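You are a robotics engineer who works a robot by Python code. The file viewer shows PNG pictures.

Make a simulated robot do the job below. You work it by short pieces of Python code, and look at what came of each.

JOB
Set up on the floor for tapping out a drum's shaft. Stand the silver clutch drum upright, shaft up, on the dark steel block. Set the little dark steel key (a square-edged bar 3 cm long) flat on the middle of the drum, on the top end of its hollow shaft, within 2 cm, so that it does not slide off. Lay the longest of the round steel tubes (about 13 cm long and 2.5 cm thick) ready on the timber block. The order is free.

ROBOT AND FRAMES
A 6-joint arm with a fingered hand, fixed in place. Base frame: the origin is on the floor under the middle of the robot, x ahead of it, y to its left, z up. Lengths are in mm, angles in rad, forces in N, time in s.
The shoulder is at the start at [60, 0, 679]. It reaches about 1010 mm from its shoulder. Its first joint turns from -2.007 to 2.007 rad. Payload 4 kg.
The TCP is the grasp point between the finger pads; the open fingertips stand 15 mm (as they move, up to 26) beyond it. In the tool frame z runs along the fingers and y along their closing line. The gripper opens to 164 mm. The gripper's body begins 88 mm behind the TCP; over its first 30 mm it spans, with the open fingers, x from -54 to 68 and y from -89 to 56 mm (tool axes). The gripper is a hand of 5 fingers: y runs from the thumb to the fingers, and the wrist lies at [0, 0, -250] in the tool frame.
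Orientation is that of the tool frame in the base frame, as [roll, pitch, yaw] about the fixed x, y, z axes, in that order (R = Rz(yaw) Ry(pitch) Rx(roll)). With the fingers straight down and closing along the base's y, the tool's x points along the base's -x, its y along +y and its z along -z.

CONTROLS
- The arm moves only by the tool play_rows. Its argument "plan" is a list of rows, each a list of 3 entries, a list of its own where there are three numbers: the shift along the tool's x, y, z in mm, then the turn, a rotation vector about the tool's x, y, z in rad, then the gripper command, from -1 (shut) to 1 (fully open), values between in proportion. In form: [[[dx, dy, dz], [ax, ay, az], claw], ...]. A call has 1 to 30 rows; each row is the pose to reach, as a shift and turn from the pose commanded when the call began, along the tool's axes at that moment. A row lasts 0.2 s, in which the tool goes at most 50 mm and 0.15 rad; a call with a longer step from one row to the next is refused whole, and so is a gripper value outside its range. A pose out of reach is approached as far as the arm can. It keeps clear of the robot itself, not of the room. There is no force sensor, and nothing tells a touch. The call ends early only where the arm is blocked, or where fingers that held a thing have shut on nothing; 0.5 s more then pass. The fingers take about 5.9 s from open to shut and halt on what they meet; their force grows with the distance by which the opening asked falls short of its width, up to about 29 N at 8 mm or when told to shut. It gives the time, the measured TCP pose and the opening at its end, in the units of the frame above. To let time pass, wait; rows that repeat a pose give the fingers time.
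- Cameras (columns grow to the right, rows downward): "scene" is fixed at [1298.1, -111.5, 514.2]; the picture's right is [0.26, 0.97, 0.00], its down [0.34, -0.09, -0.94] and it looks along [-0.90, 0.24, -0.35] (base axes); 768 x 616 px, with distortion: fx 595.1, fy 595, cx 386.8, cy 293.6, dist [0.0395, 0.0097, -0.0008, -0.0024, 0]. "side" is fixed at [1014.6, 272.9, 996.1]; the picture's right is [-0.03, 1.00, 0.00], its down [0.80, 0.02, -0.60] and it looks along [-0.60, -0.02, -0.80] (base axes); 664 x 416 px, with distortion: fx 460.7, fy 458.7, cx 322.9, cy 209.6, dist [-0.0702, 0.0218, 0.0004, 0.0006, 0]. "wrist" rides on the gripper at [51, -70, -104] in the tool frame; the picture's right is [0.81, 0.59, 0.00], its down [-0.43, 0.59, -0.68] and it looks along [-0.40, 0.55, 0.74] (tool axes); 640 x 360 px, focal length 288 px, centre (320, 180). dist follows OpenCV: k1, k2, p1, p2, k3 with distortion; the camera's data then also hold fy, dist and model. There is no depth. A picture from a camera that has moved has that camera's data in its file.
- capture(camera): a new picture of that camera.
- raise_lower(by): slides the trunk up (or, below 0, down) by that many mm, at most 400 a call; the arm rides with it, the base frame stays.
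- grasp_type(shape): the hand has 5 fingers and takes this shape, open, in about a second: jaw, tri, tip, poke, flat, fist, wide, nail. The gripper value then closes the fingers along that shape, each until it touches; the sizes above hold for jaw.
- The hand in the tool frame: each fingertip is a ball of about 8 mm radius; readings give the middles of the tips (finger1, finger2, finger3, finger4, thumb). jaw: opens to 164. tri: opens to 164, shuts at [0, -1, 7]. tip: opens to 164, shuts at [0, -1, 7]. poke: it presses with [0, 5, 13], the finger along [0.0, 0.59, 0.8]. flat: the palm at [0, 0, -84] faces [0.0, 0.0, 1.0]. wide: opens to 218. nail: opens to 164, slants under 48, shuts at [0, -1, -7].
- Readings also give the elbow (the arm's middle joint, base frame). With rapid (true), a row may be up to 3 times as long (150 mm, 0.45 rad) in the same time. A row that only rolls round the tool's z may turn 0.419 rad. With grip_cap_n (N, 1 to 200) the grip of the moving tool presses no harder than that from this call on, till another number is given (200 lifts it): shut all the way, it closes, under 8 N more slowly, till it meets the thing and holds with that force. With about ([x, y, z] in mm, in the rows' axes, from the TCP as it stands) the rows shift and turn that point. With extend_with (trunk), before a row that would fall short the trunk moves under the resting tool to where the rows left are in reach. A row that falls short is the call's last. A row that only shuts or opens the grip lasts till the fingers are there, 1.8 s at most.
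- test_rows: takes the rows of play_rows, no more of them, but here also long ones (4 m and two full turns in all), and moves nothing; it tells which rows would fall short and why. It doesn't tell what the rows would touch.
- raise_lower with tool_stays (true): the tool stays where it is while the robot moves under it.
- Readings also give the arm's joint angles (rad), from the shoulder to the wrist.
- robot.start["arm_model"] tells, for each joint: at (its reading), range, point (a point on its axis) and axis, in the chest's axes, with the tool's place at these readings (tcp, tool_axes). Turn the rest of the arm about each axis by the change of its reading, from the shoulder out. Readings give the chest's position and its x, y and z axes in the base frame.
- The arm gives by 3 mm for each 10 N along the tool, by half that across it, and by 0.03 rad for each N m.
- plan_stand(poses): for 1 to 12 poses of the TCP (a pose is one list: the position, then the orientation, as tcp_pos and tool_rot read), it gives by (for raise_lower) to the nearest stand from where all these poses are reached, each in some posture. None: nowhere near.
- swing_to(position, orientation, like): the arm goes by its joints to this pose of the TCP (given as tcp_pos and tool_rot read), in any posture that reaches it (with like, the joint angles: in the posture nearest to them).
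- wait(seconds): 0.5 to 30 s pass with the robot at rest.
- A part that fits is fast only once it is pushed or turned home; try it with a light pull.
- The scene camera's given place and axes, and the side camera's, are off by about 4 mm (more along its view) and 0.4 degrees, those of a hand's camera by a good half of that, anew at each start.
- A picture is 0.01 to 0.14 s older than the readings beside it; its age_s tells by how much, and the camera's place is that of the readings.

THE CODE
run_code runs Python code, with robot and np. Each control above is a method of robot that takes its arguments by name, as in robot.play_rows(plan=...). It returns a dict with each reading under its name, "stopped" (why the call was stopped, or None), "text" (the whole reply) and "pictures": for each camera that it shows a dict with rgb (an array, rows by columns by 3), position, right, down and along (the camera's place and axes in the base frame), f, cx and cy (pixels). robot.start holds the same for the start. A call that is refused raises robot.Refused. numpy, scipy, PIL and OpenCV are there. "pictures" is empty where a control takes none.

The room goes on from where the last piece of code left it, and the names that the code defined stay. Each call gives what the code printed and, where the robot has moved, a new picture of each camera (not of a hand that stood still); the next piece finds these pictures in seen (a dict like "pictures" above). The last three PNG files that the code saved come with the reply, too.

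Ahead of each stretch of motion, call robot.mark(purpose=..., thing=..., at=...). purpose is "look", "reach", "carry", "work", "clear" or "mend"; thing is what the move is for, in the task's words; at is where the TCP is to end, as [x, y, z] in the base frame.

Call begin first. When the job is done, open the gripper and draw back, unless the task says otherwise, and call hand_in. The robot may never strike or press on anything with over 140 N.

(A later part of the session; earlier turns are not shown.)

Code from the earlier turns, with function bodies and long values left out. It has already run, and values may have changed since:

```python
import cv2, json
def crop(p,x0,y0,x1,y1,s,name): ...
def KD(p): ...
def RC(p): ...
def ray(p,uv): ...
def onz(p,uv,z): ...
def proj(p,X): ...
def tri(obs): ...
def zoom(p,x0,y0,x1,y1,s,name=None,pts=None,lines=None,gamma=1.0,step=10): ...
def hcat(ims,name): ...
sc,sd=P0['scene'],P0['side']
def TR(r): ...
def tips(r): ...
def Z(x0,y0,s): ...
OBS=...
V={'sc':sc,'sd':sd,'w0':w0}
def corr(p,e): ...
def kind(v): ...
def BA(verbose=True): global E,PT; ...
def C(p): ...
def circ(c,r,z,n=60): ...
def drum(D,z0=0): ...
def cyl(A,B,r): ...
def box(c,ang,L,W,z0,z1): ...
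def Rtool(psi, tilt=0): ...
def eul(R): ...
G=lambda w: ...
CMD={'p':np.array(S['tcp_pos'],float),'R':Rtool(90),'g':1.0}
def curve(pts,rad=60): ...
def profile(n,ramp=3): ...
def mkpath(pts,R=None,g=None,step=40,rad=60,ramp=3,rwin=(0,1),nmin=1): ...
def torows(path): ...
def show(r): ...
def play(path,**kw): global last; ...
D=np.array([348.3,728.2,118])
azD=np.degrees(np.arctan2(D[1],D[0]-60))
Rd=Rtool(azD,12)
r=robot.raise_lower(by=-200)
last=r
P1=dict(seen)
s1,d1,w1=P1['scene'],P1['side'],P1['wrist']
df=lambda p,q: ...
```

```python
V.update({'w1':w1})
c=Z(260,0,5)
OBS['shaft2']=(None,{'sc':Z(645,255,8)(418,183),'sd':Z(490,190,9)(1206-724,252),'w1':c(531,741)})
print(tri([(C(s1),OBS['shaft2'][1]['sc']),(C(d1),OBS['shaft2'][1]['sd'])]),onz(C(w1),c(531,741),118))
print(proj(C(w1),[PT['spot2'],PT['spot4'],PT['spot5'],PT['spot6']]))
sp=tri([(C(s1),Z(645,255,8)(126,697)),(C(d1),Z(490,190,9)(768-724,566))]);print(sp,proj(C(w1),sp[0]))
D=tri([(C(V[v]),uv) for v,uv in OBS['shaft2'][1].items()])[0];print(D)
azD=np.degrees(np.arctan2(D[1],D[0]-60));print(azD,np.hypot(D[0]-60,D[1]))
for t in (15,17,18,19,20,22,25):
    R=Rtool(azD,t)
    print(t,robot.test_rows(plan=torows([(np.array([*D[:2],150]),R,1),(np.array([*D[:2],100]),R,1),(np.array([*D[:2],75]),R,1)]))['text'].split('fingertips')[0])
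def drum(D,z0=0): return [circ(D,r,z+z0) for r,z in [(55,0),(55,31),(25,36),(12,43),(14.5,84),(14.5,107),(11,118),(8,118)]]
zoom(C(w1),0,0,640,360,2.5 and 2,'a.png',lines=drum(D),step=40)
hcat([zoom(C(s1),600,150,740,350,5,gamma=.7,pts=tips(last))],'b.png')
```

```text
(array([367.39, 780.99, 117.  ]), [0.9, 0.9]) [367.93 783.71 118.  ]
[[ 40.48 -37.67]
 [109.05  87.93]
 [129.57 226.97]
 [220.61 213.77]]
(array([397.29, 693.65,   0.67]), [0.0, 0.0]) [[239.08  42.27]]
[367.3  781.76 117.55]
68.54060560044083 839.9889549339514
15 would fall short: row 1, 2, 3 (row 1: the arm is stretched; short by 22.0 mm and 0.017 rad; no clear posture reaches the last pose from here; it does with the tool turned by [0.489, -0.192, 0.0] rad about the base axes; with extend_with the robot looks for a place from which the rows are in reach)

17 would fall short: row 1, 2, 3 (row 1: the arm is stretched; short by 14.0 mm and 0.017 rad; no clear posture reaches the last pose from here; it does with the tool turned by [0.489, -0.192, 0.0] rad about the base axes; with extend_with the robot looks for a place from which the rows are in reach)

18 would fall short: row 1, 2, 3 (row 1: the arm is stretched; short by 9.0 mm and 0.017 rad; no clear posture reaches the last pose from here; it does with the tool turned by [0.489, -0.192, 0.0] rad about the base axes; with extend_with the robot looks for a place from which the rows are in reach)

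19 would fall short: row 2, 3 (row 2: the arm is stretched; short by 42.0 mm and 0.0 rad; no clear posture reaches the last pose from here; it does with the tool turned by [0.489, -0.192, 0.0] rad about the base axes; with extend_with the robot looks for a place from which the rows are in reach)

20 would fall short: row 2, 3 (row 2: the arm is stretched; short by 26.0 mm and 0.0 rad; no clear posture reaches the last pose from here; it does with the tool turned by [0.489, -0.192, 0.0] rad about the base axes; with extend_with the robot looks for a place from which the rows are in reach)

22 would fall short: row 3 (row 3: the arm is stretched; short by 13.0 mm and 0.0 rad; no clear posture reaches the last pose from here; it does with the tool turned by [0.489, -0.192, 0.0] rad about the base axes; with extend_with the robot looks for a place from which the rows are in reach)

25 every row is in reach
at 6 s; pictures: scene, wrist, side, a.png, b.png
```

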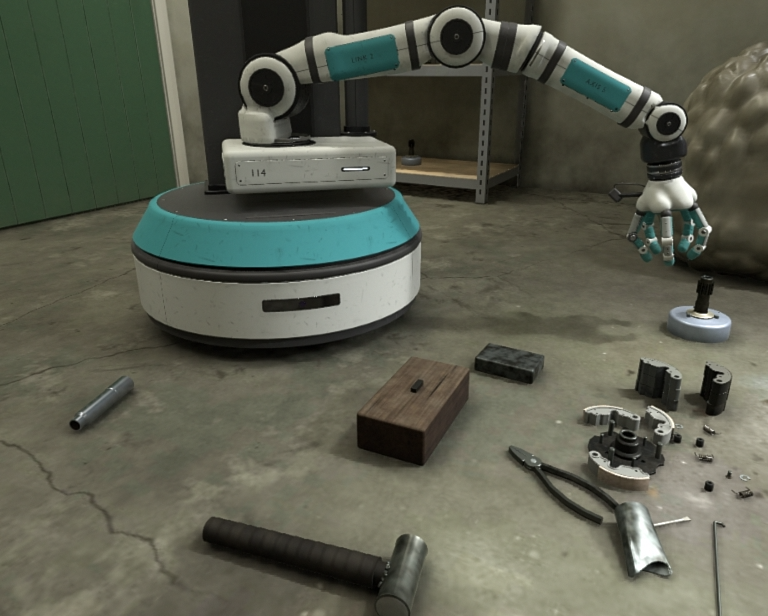

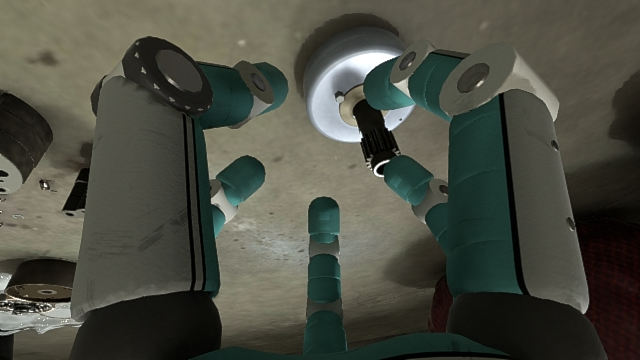

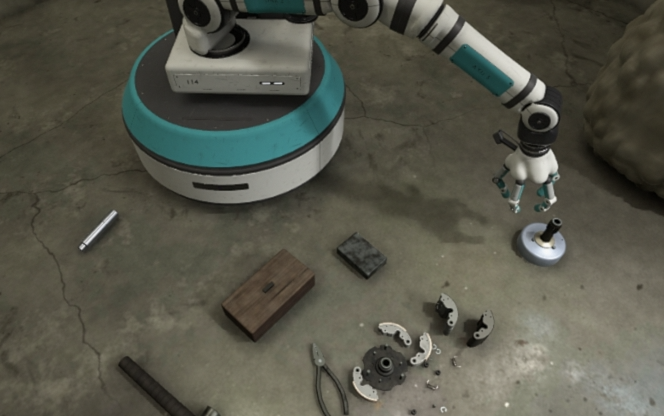

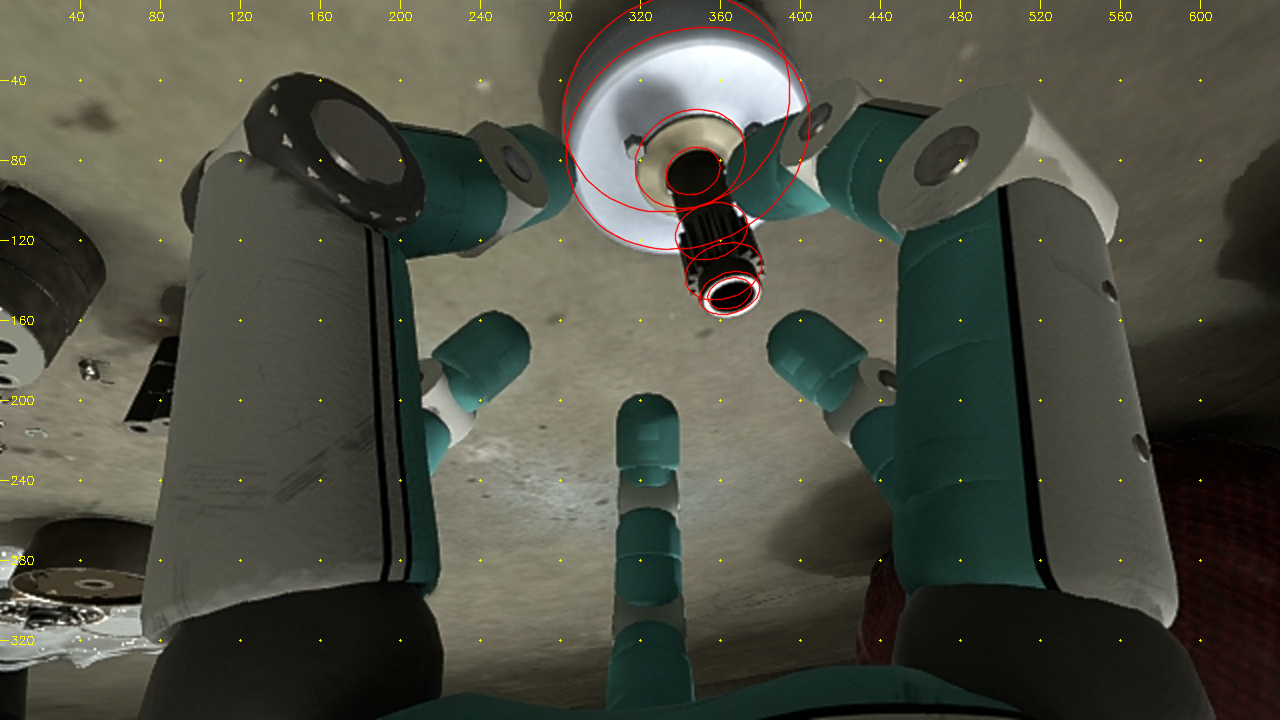

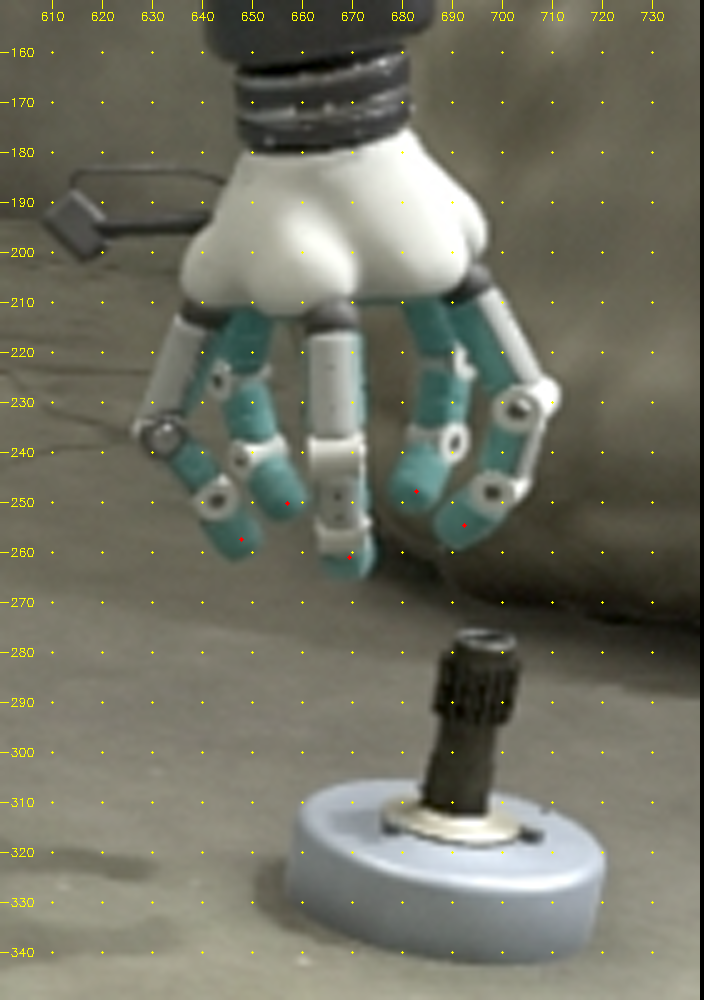

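```python
import time
P2=dict(seen)
def cap(c):
    r=robot.capture(camera=c);print(c,r.get('t'));return r['pictures'][c]
q1=cap('side');time.sleep(1.5);q2=cap('side');s2=cap('scene');w2=cap('wrist')
hcat([zoom(C(p),500,195,590,280,6,gamma=.7) for p in (P2['side'],q1,q2)],'a.png')
hcat([zoom(C(s2),655,255,745,350,8,gamma=.7),zoom(C(w2),280,0,460,200,4,step=20)],'b.png')
```

```text
side None
side None
scene None
wrist None
at 6 s; pictures: a.png, b.png
```

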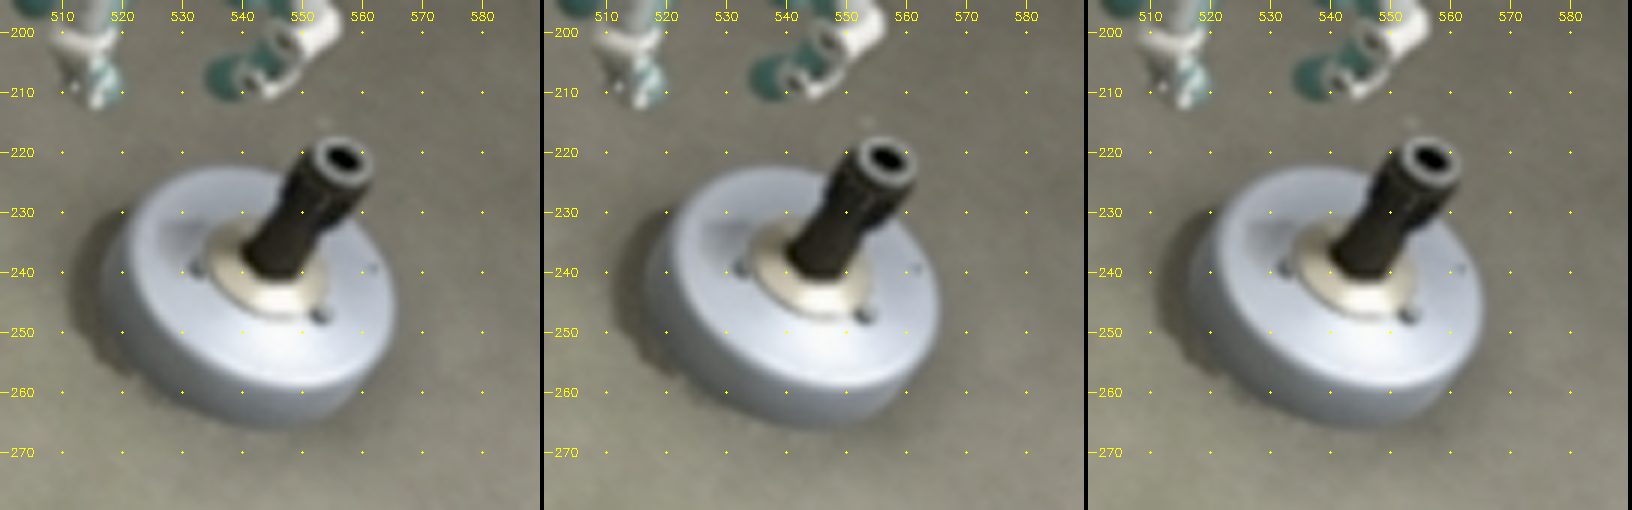

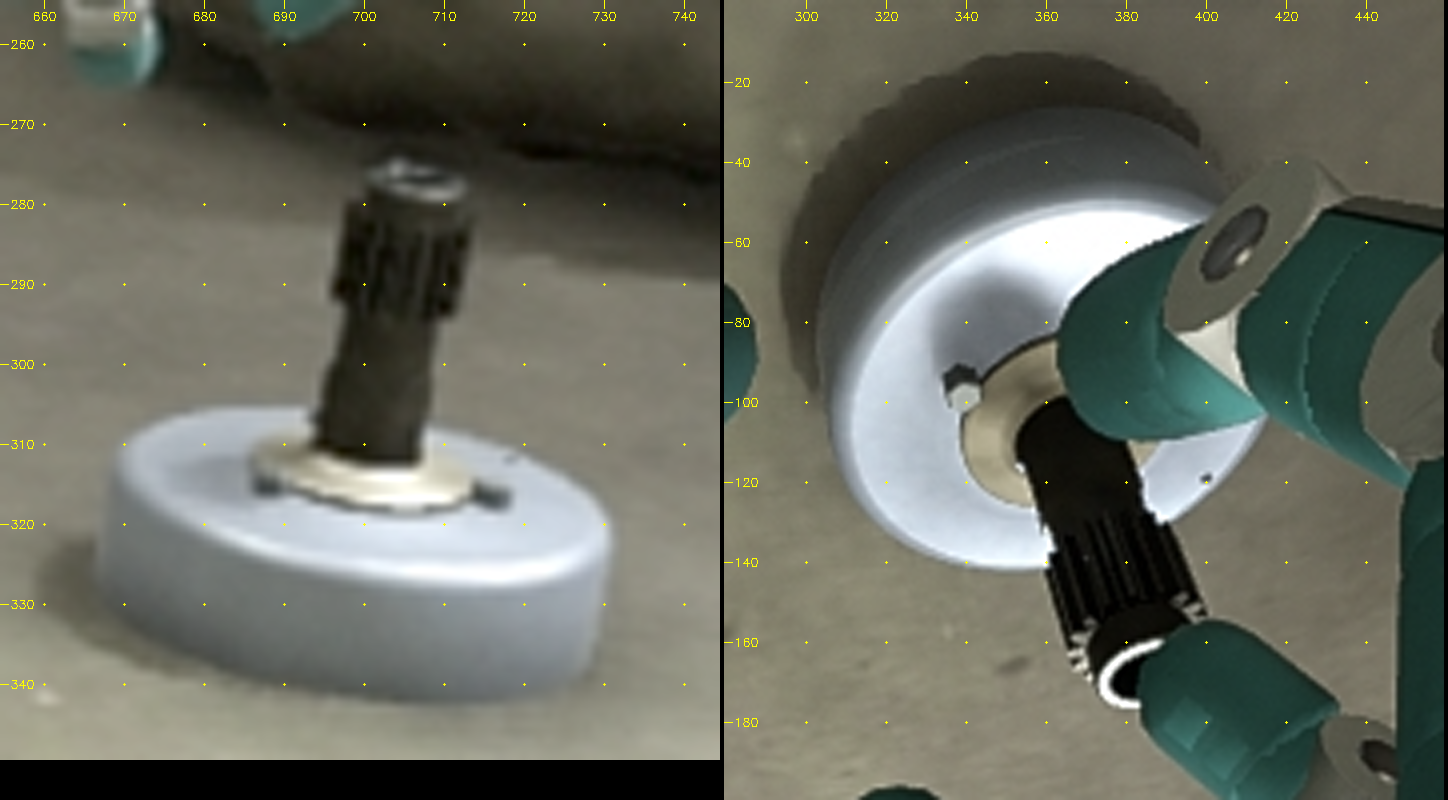

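```python
del OBS['shaft2']
o=[(C(s2),Z(655,255,8)(418,183)),(C(q2),Z(500,195,6)(1430-1088,159)),(C(w2),Z(280,0,4)(1148-724,673))]
print(tri(o[:2]),tri(o),[onz(p,uv,118) for p,uv in o])
D=onz(*o[2],118)
zoom(C(w2),280,0,460,200,5,'a.png',lines=drum(D),step=40)
azD=np.degrees(np.arctan2(D[1],D[0]-60));print(D,azD,np.hypot(D[0]-60,D[1]))
for t in (26,28,30,32,35,40,60,75,85):
    R=Rtool(azD,t)
    print(t,robot.test_rows(plan=torows([(np.array([*D[:2],z]),R,1) for z in (150,100,80,65)]))['text'].split('fingertips')[0][:110])
```

```text
(array([370.03, 809.95, 113.63]), [6.4, 6.4]) (array([374.65, 807.26, 118.9 ]), [8.2, 5.4, 4.1]) [array([374.22, 796.92, 118.  ]), array([378.24, 811.26, 118.  ]), array([378.84, 814.18, 118.  ])]
[378.84 814.18 118.  ] 68.61442602540691 874.3850201766669
26 would fall short: row 1, 2, 3, 4 (row 1: the arm is stretched; short by 18.0 mm and 0.035 rad; no clear postur
28 would fall short: row 2, 3, 4 (row 2: the arm is stretched; short by 52.0 mm and 0.0 rad; no clear posture rea
30 would fall short: row 2, 3, 4 (row 2: the arm is stretched; short by 13.0 mm and 0.0 rad; no clear posture rea
32 would fall short: row 3, 4 (row 3: the arm is stretched; short by 10.0 mm and 0.0 rad; no clear posture reache
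35 every row is in reach

40 every row is in reach

60 every row is in reach

75 every row is in reach

85 every row is in reach
at 6 s; pictures: scene, wrist, side, a.png
```

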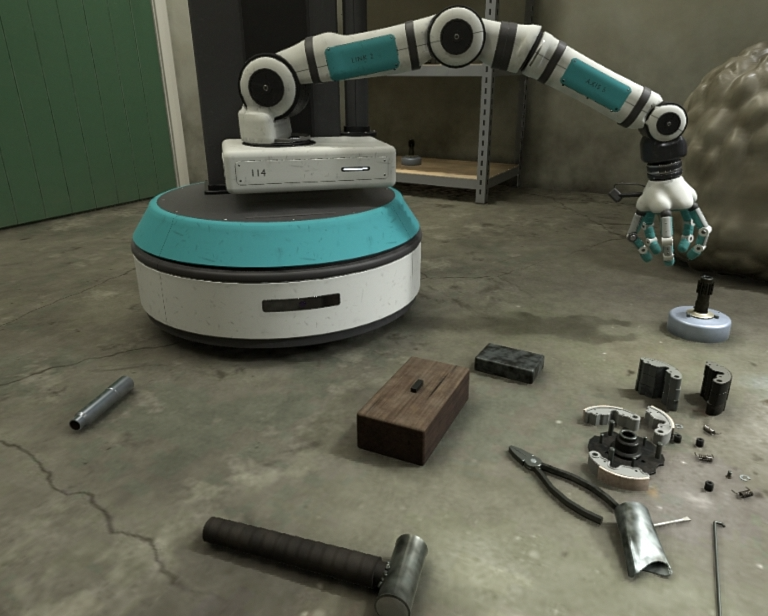

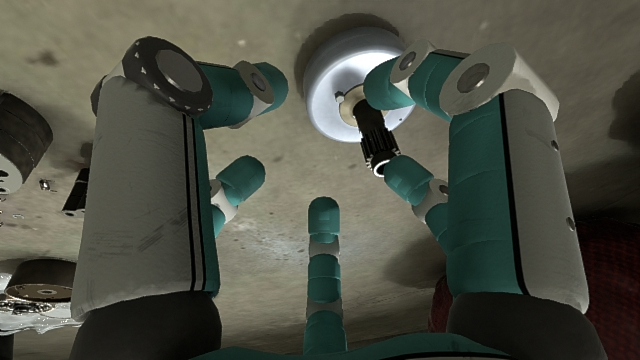

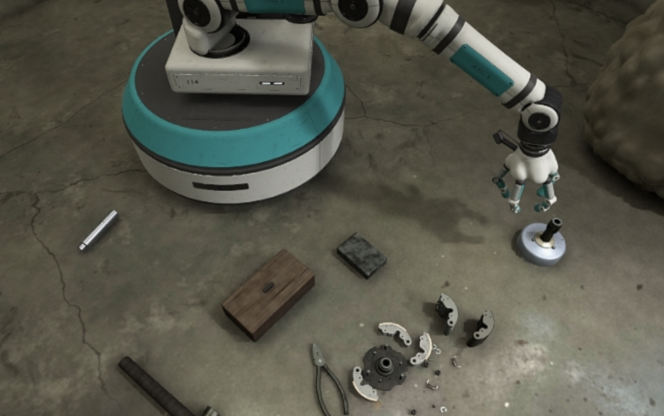

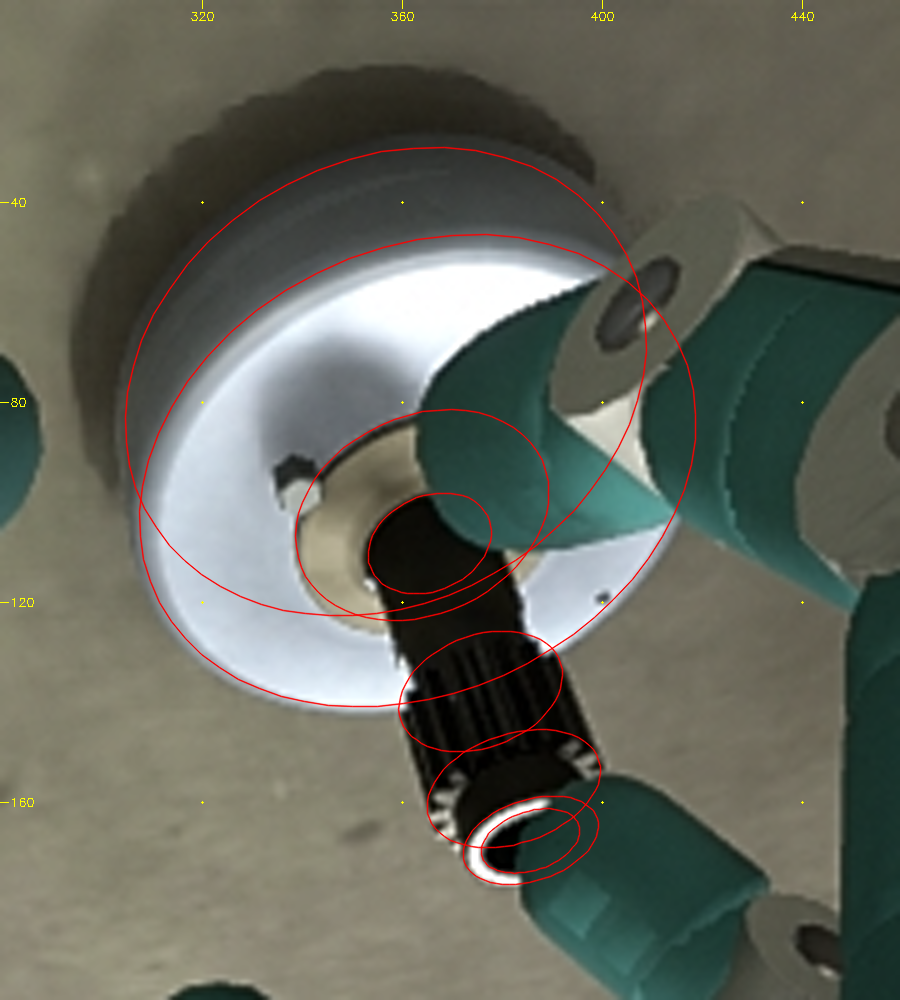

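```python
print([(k,p['age_s']) for k,p in P1.items()],[(k,p['age_s']) for k,p in P2.items()],s2['age_s'],q2['age_s'],w2['age_s'])
last=robot.wait(seconds=1.0);show(last)
```

```text
[('scene', 0.098), ('wrist', 0.04), ('side', 0.033)] [('scene', 0.098), ('wrist', 0.04), ('side', 0.032)] 0.098 0.032 0.04
{'stopped': None, 't': 7.4, 'tcp_pos': [347.5, 721.8, 171.0], 'tool_rot': [2.932, 0.0, 2.765], 'grip_width': 64.8, 'shape': 'jaw', 'fingertips': [[38.1, -11.8, 7.5], [23.1, 32.3, 6.2], [-23.9, 33.9, 6.2], [-37.2, -11.6, 6.8], [-0.4, -40.2, 5.7]], 'joint angles': [-1.192, 1.22, 0.0, 0.81, 0.002, 0.899, -0.003], 'trunk travel left (down, up)': [-7.0, 983.0], 'chest position': [0.9, 0.6, 478.2]}
at 7 s; pictures: scene, wrist, side
```

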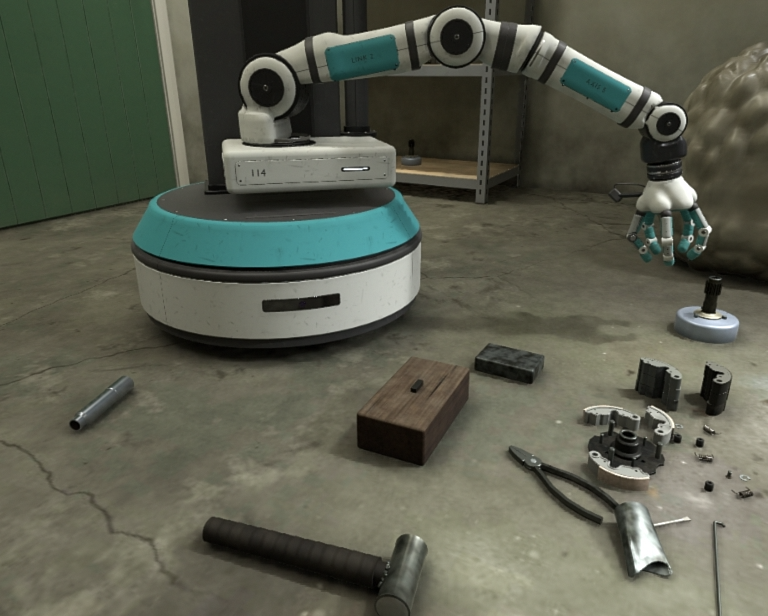

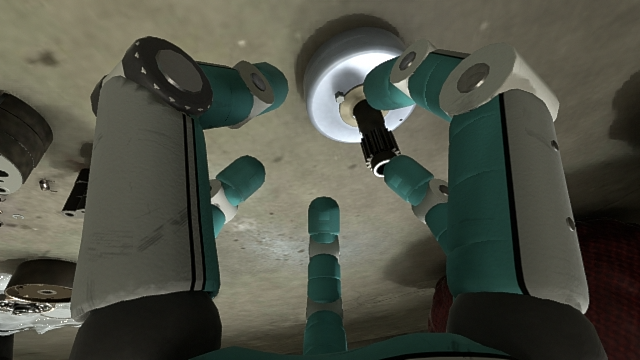

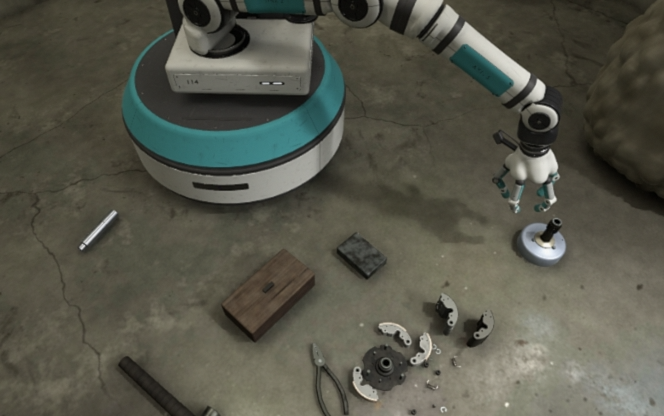

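```python
P3=dict(seen)
print(np.abs(P3['wrist']['rgb'].astype(int)-w2['rgb'])[20:180,300:420].mean(),proj(C(P3['scene']),[378.4,812.8,118]))
D=np.array([378.4,813.0,118]);azD=np.degrees(np.arctan2(D[1],D[0]-60))
Rd=Rtool(azD,35);gp=np.array([D[0],D[1],81])-7*Rd[:,2];print(gp)
path=mkpath([gp+[0,0,68],gp],Rd,G(76),step=22,rad=35,rwin=(0,.55))
print(robot.test_rows(plan=torows(path))['text'])
# clearance of fingertips from the shaft along the way
ft=np.array(last['fingertips']);m=1e9
for p,R,g in path:
    T=p+ft@R.T;dr=np.maximum(np.hypot(*(T[:,:2]-D[:2]).T)-14.5,0);dz=np.maximum(T[:,2]-118,0);m=min(m,(np.hypot(dr,dz)-9).min())
print('clear',m)
if m>5 and 'every row' in robot.test_rows(plan=torows(path))['text']:
    robot.mark(purpose='reach',thing='silver clutch drum',at=gp.tolist())
    play(path)
```

```text
2.35859375 [[715.23 277.37]]
[376.94 809.26  86.73]
every row is in reach
fingertips at the last pose, as now bent (base frame): [[340.0, 817.0, 76.0], [366.0, 845.0, 102.0], [411.0, 828.0, 103.0], [411.0, 789.0, 76.0], [367.0, 781.0, 61.0]]
clear 10.177937073864378
{'stopped': None, 't': 9.8, 'tcp_pos': [379.9, 809.6, 89.1], 'tool_rot': [2.532, -0.001, 2.764], 'grip_width': 76.7, 'shape': 'jaw', 'fingertips': [[43.8, -13.9, 6.8], [26.4, 36.5, 6.0], [-26.8, 37.1, 6.0], [-43.8, -14.6, 6.9], [0.4, -46.5, 6.5]], 'joint angles': [-1.196, 1.51, 0.0, 0.574, 0.002, 0.445, 0.0], "joints allow a turn about the tool's z of": [2.967, -2.967], 'trunk travel left (down, up)': [-7.0, 983.0], 'chest position': [1.0, 0.6, 478.2]}
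rows 10 err [2.96 0.34 2.37] [-0.05  0.08 -0.25]
at 10 s; pictures: scene, wrist, side
```

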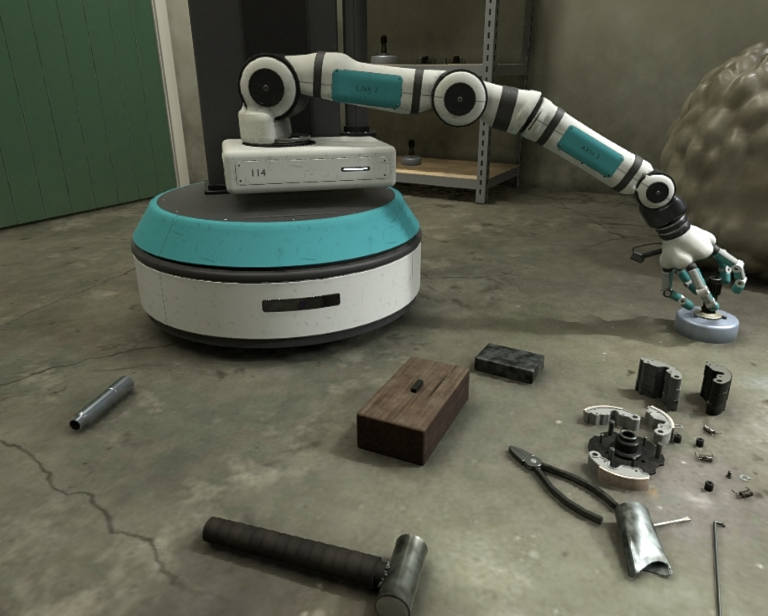

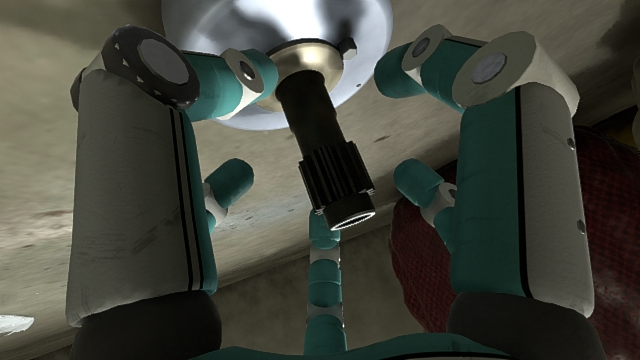

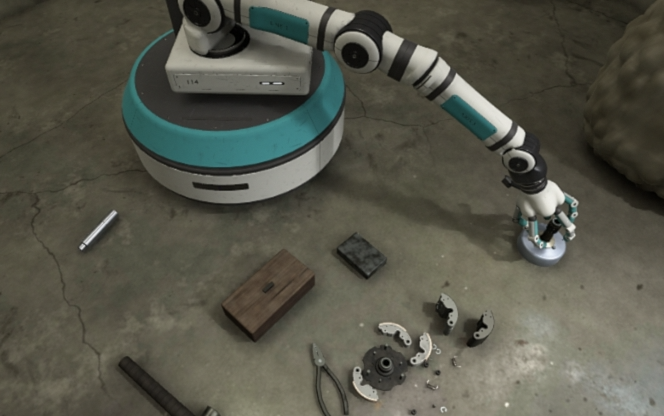

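```python
P4=dict(seen)
def drum(D,z0=0): return [circ(D,r,z+z0) for r,z in [(55.5,0),(55.5,29),(25,36),(12,43),(14.5,84),(14.5,107),(11,118),(8,118)]]
print(P4['wrist']['position'],last['tcp_pos'])
zoom(C(P4['wrist']),140,0,480,260,4,'a.png',lines=drum(D),pts=tips(last),step=20,gamma=.7)
hcat([zoom(C(P4['scene']),640,220,760,350,6,gamma=.7,pts=tips(last),lines=drum(D)),zoom(C(P4['side']),500,180,590,275,8,gamma=.7,pts=tips(last),lines=drum(D))],'b.png')
```

```text
[289.4 718.1 134.4] [379.9, 809.6, 89.1]
at 10 s; pictures: a.png, b.png
```

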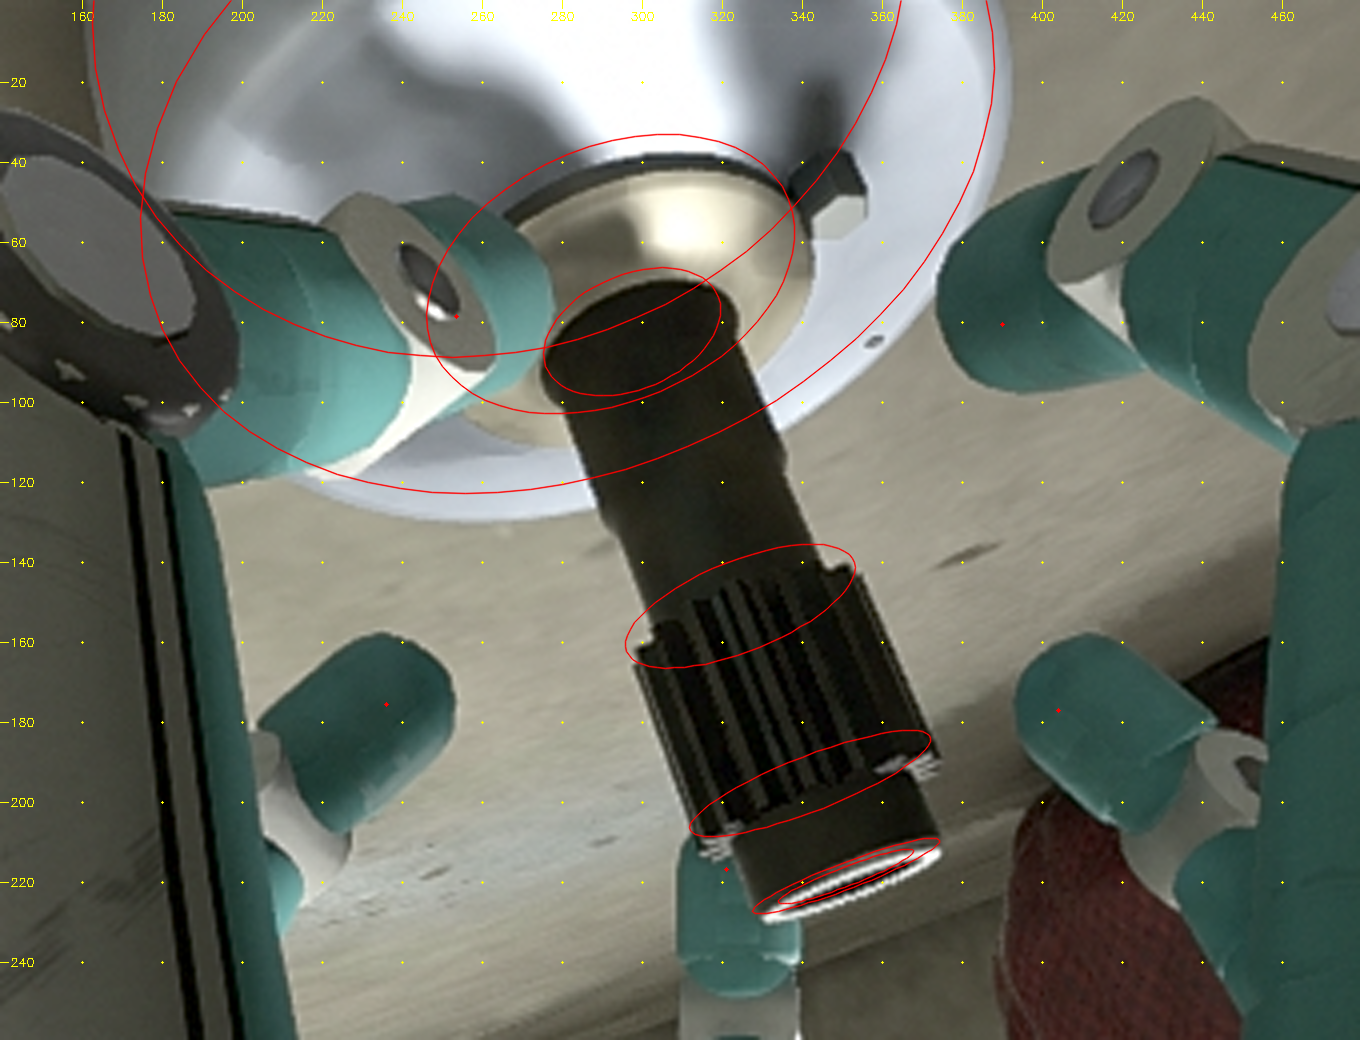

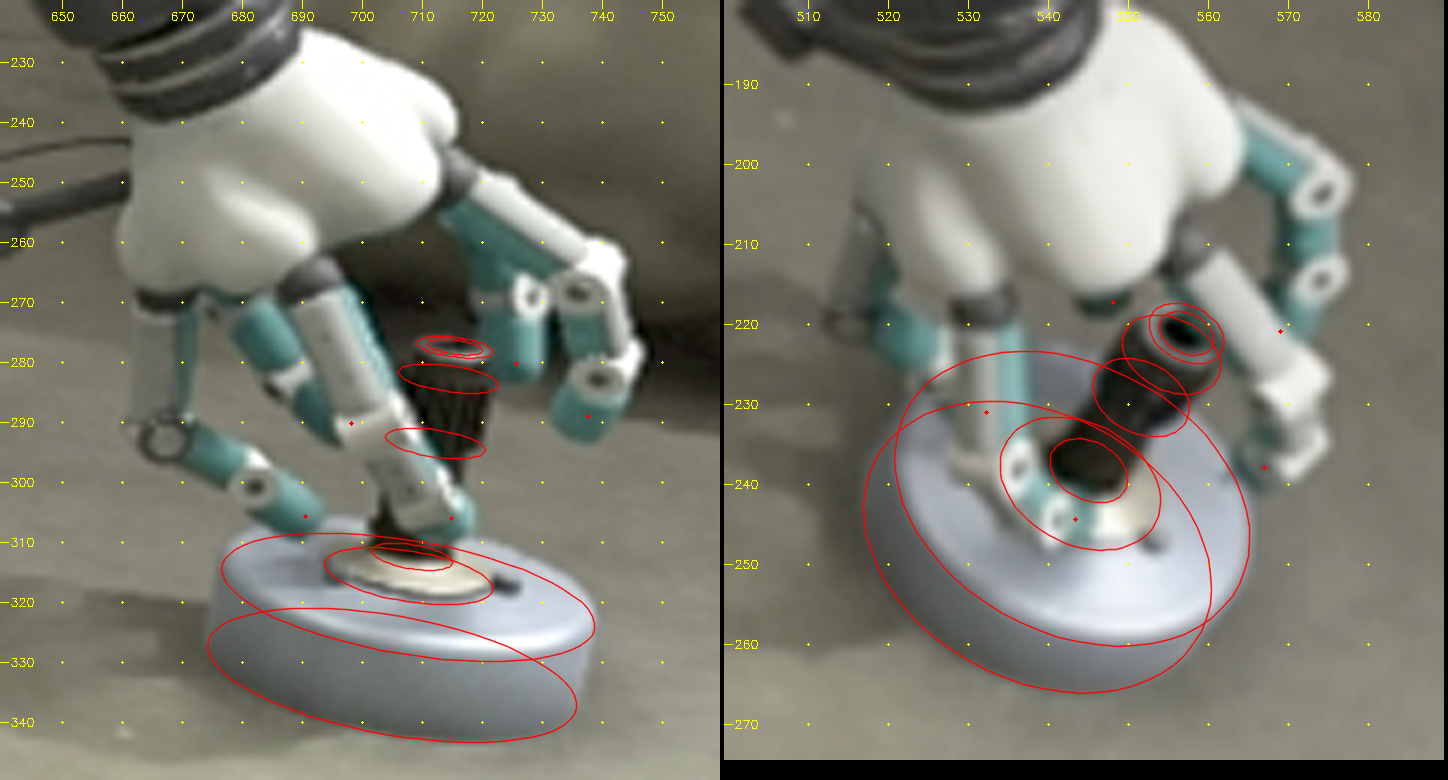

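```python
p=CMD['p']+[-3.3,0.3,-1.5]
play([(p,Rd,G(50)),(p,Rd,-1),(p,Rd,-1)])
```

```text
{'stopped': None, 't': 12.8, 'tcp_pos': [374.0, 808.8, 86.2], 'tool_rot': [2.545, 0.0, 2.763], 'grip_width': 24.5, 'shape': 'jaw', 'fingertips': [[12.9, -2.3, 4.5], [11.2, 14.7, 5.8], [-15.1, 20.0, 6.2], [-19.9, -4.3, 6.0], [-0.1, -16.9, 4.8]], 'joint angles': [-1.203, 1.513, 0.0, 0.569, -0.01, 0.459, 0.017], "joints allow a turn about the tool's z of": [2.967, -2.967], 'trunk travel left (down, up)': [-7.0, 983.0], 'chest position': [1.0, 0.8, 478.1]}
rows 3 err [ 0.36 -0.76  0.97] [-0.76  0.3  -0.3 ]
at 13 s; pictures: scene, wrist, side
```

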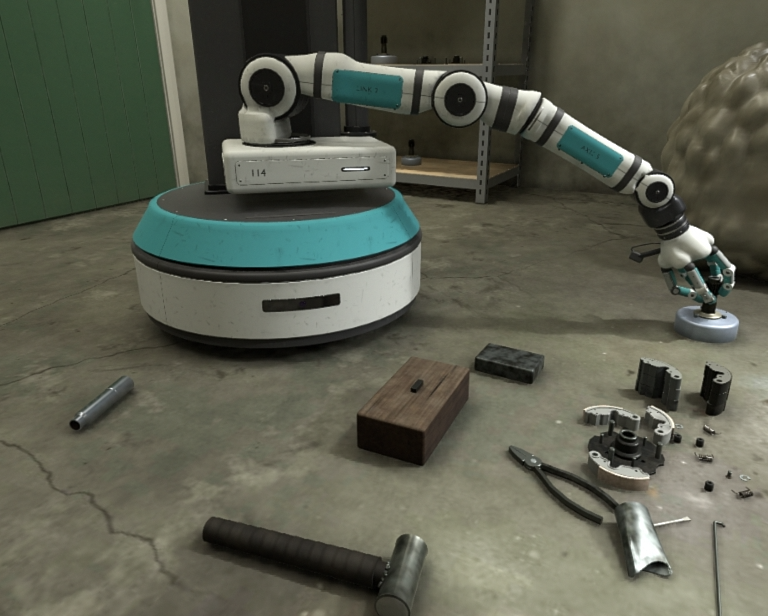

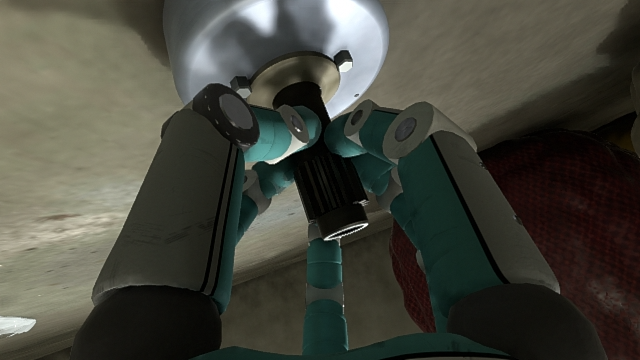

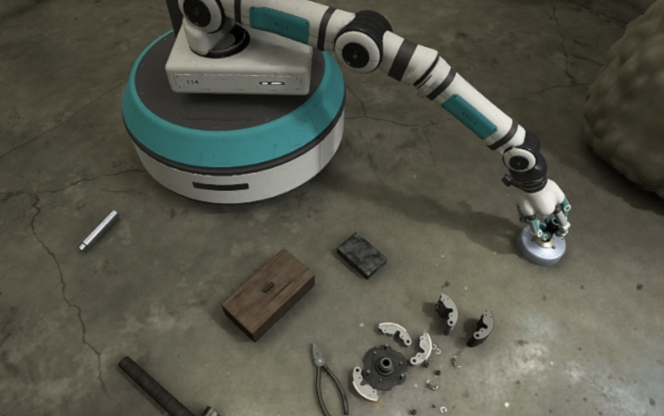

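```python
P5=dict(seen);L5=last
BL=np.array([422.6,353.1,27.5]);azB=np.degrees(np.arctan2(BL[1],BL[0]-60))
def radial(path,tilt):
    return [(p,Rtool(np.degrees(np.arctan2(p[1],p[0]-60)),tilt),g) for p,R,g in path]
Rb=Rtool(azB,35);bp=np.array([BL[0],BL[1],81+27.5])-7*Rb[:,2]
full=radial(mkpath([CMD['p']+[0,0,75],bp+[0,0,45],bp],step=35),35)
print(len(full),robot.test_rows(plan=torows(full))['text'])
robot.mark(purpose='carry',thing='silver clutch drum',at=bp.tolist())
u=(bp-CMD['p'])*[1,1,0];u/=np.linalg.norm(u)
play(radial(mkpath([CMD['p']+[0,0,55],CMD['p']+[0,0,75]+u*40],step=18,rad=35),35))
```

```text
19 every row is in reach
fingertips at the last pose, as now bent (base frame): [[413.0, 358.0, 111.0], [424.0, 368.0, 120.0], [445.0, 353.0, 123.0], [434.0, 335.0, 109.0], [413.0, 342.0, 103.0]]
{'stopped': None, 't': 15.5, 'tcp_pos': [379.0, 767.7, 161.6], 'tool_rot': [2.534, 0.004, 2.753], 'grip_width': 24.1, 'shape': 'jaw', 'fingertips': [[10.9, -3.6, 4.5], [11.9, 13.4, 5.4], [-13.8, 20.6, 6.2], [-19.5, -7.1, 4.8], [0.1, -14.7, 3.0]], 'joint angles': [-1.176, 1.169, 0.0, 1.042, 0.005, 0.319, -0.012], "joints allow a turn about the tool's z of": [2.967, -2.967], 'trunk travel left (down, up)': [-7.0, 983.0], 'chest position': [1.1, 0.9, 478.1]}
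rows 8 err [ 1.37 -2.06  1.37] [-0.26 -0.14  0.16]
at 15 s; pictures: scene, wrist, side
```

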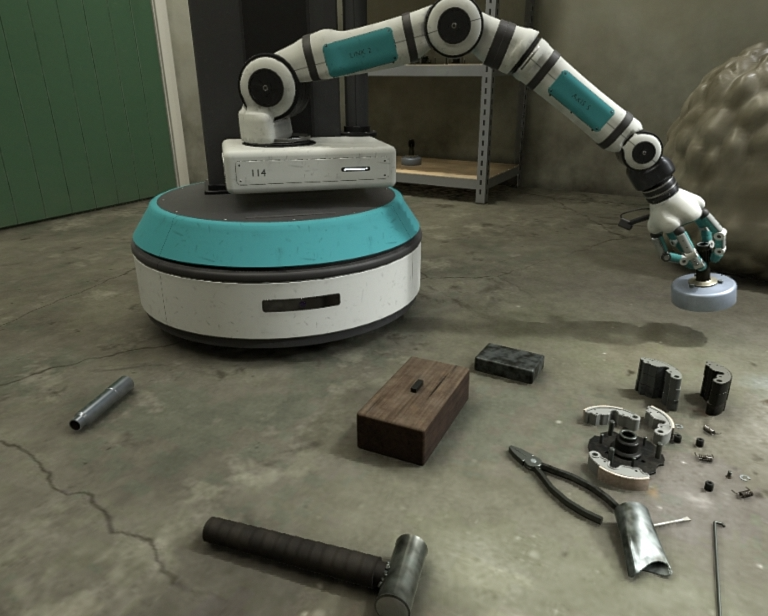

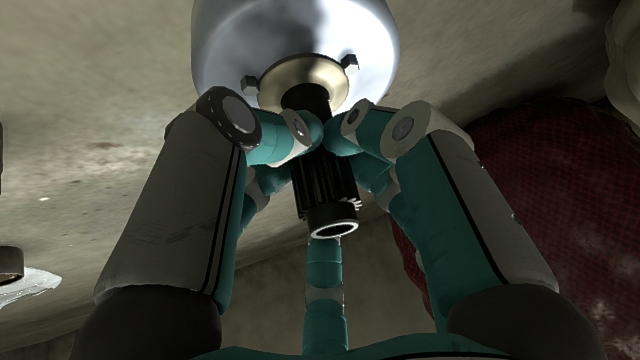

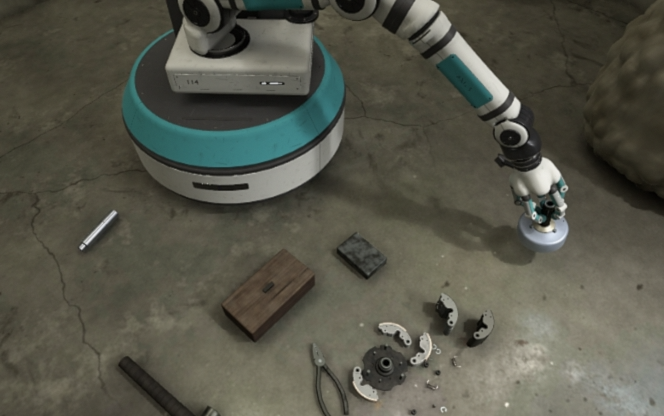

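```python
P6=dict(seen);L6=last
from scipy.spatial import ConvexHull
from scipy.ndimage import map_coordinates
def frame(ax):
    ax=ax/np.linalg.norm(ax);e1=np.cross([0,1,0],ax);e1/=np.linalg.norm(e1);return np.c_[e1,np.cross(ax,e1),ax]
def dpts(x,prof,n=90):
    F=frame(np.array([x[3],x[4],1.]));return [x[:3]+circ([0,0],r,z,n)@F.T for r,z in prof]
def bodyprof(r=55.7,h=34,f=5): return [(r,0)]+[(r-f+f*np.cos(t),h-f+f*np.sin(t)) for t in np.linspace(0,np.pi/2,5)]
def hull(p,x,prof):
    q=proj(p,np.vstack(dpts(x,prof)));H=ConvexHull(q);return q[H.vertices],H.equations
def sdist(p,x,prof,uv):
    _,eq=hull(p,x,prof);return (uv@eq[:,:2].T+eq[:,2]).max(1)
def edges(p,x,prof,rng,n=70,thr=8):
    q,_=hull(p,x,prof);q=np.vstack([q,q[:1]]);s=np.r_[0,np.cumsum(np.linalg.norm(np.diff(q,axis=0),axis=1))]
    f=lambda t:np.c_[np.interp(t%s[-1],s,q[:,0]),np.interp(t%s[-1],s,q[:,1])]
    t=np.linspace(0,s[-1],n,endpoint=False);c=f(t);d=f(t+1)-f(t-1);d/=np.linalg.norm(d,axis=1)[:,None];nr=np.c_[d[:,1],-d[:,0]]
    im=cv2.GaussianBlur(p['rgb'].astype(float),(0,0),.6);ch=(im[...,2]-im[...,0])/(im.sum(2)/3+20)*120
    k=np.arange(-rng,rng+.01,.25);out=[];h,w=ch.shape
    for ci,ni,di in zip(c,nr,d):
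        P=ci+k[:,None]*ni
        if P.min()<1 or P[:,0].max()>w-2 or P[:,1].max()>h-2: continue
        v=np.mean([map_coordinates(ch,(P+di*o).T[::-1],order=1) for o in(-1,0,1)],0);g=v[:-8]-v[8:];j=g.argmax()
        if g[j]>thr and 0<j<len(g)-1 and v[j]<25: out.append(P[j+4])
    return np.array(out).reshape(-1,2)
zoom(C(P6['wrist']),170,0,430,260,4,'a.png',step=20,gamma=.7)
zoom(C(P5['wrist']),150,0,410,260,4,'b.png',step=20,gamma=.7)
hcat([zoom(C(P6['scene']),660,225,750,320,8,gamma=.7),zoom(C(P6['side']),505,185,585,260,9,gamma=.7)],'c.png')
```

```text
at 15 s; pictures: a.png, b.png, c.png
```

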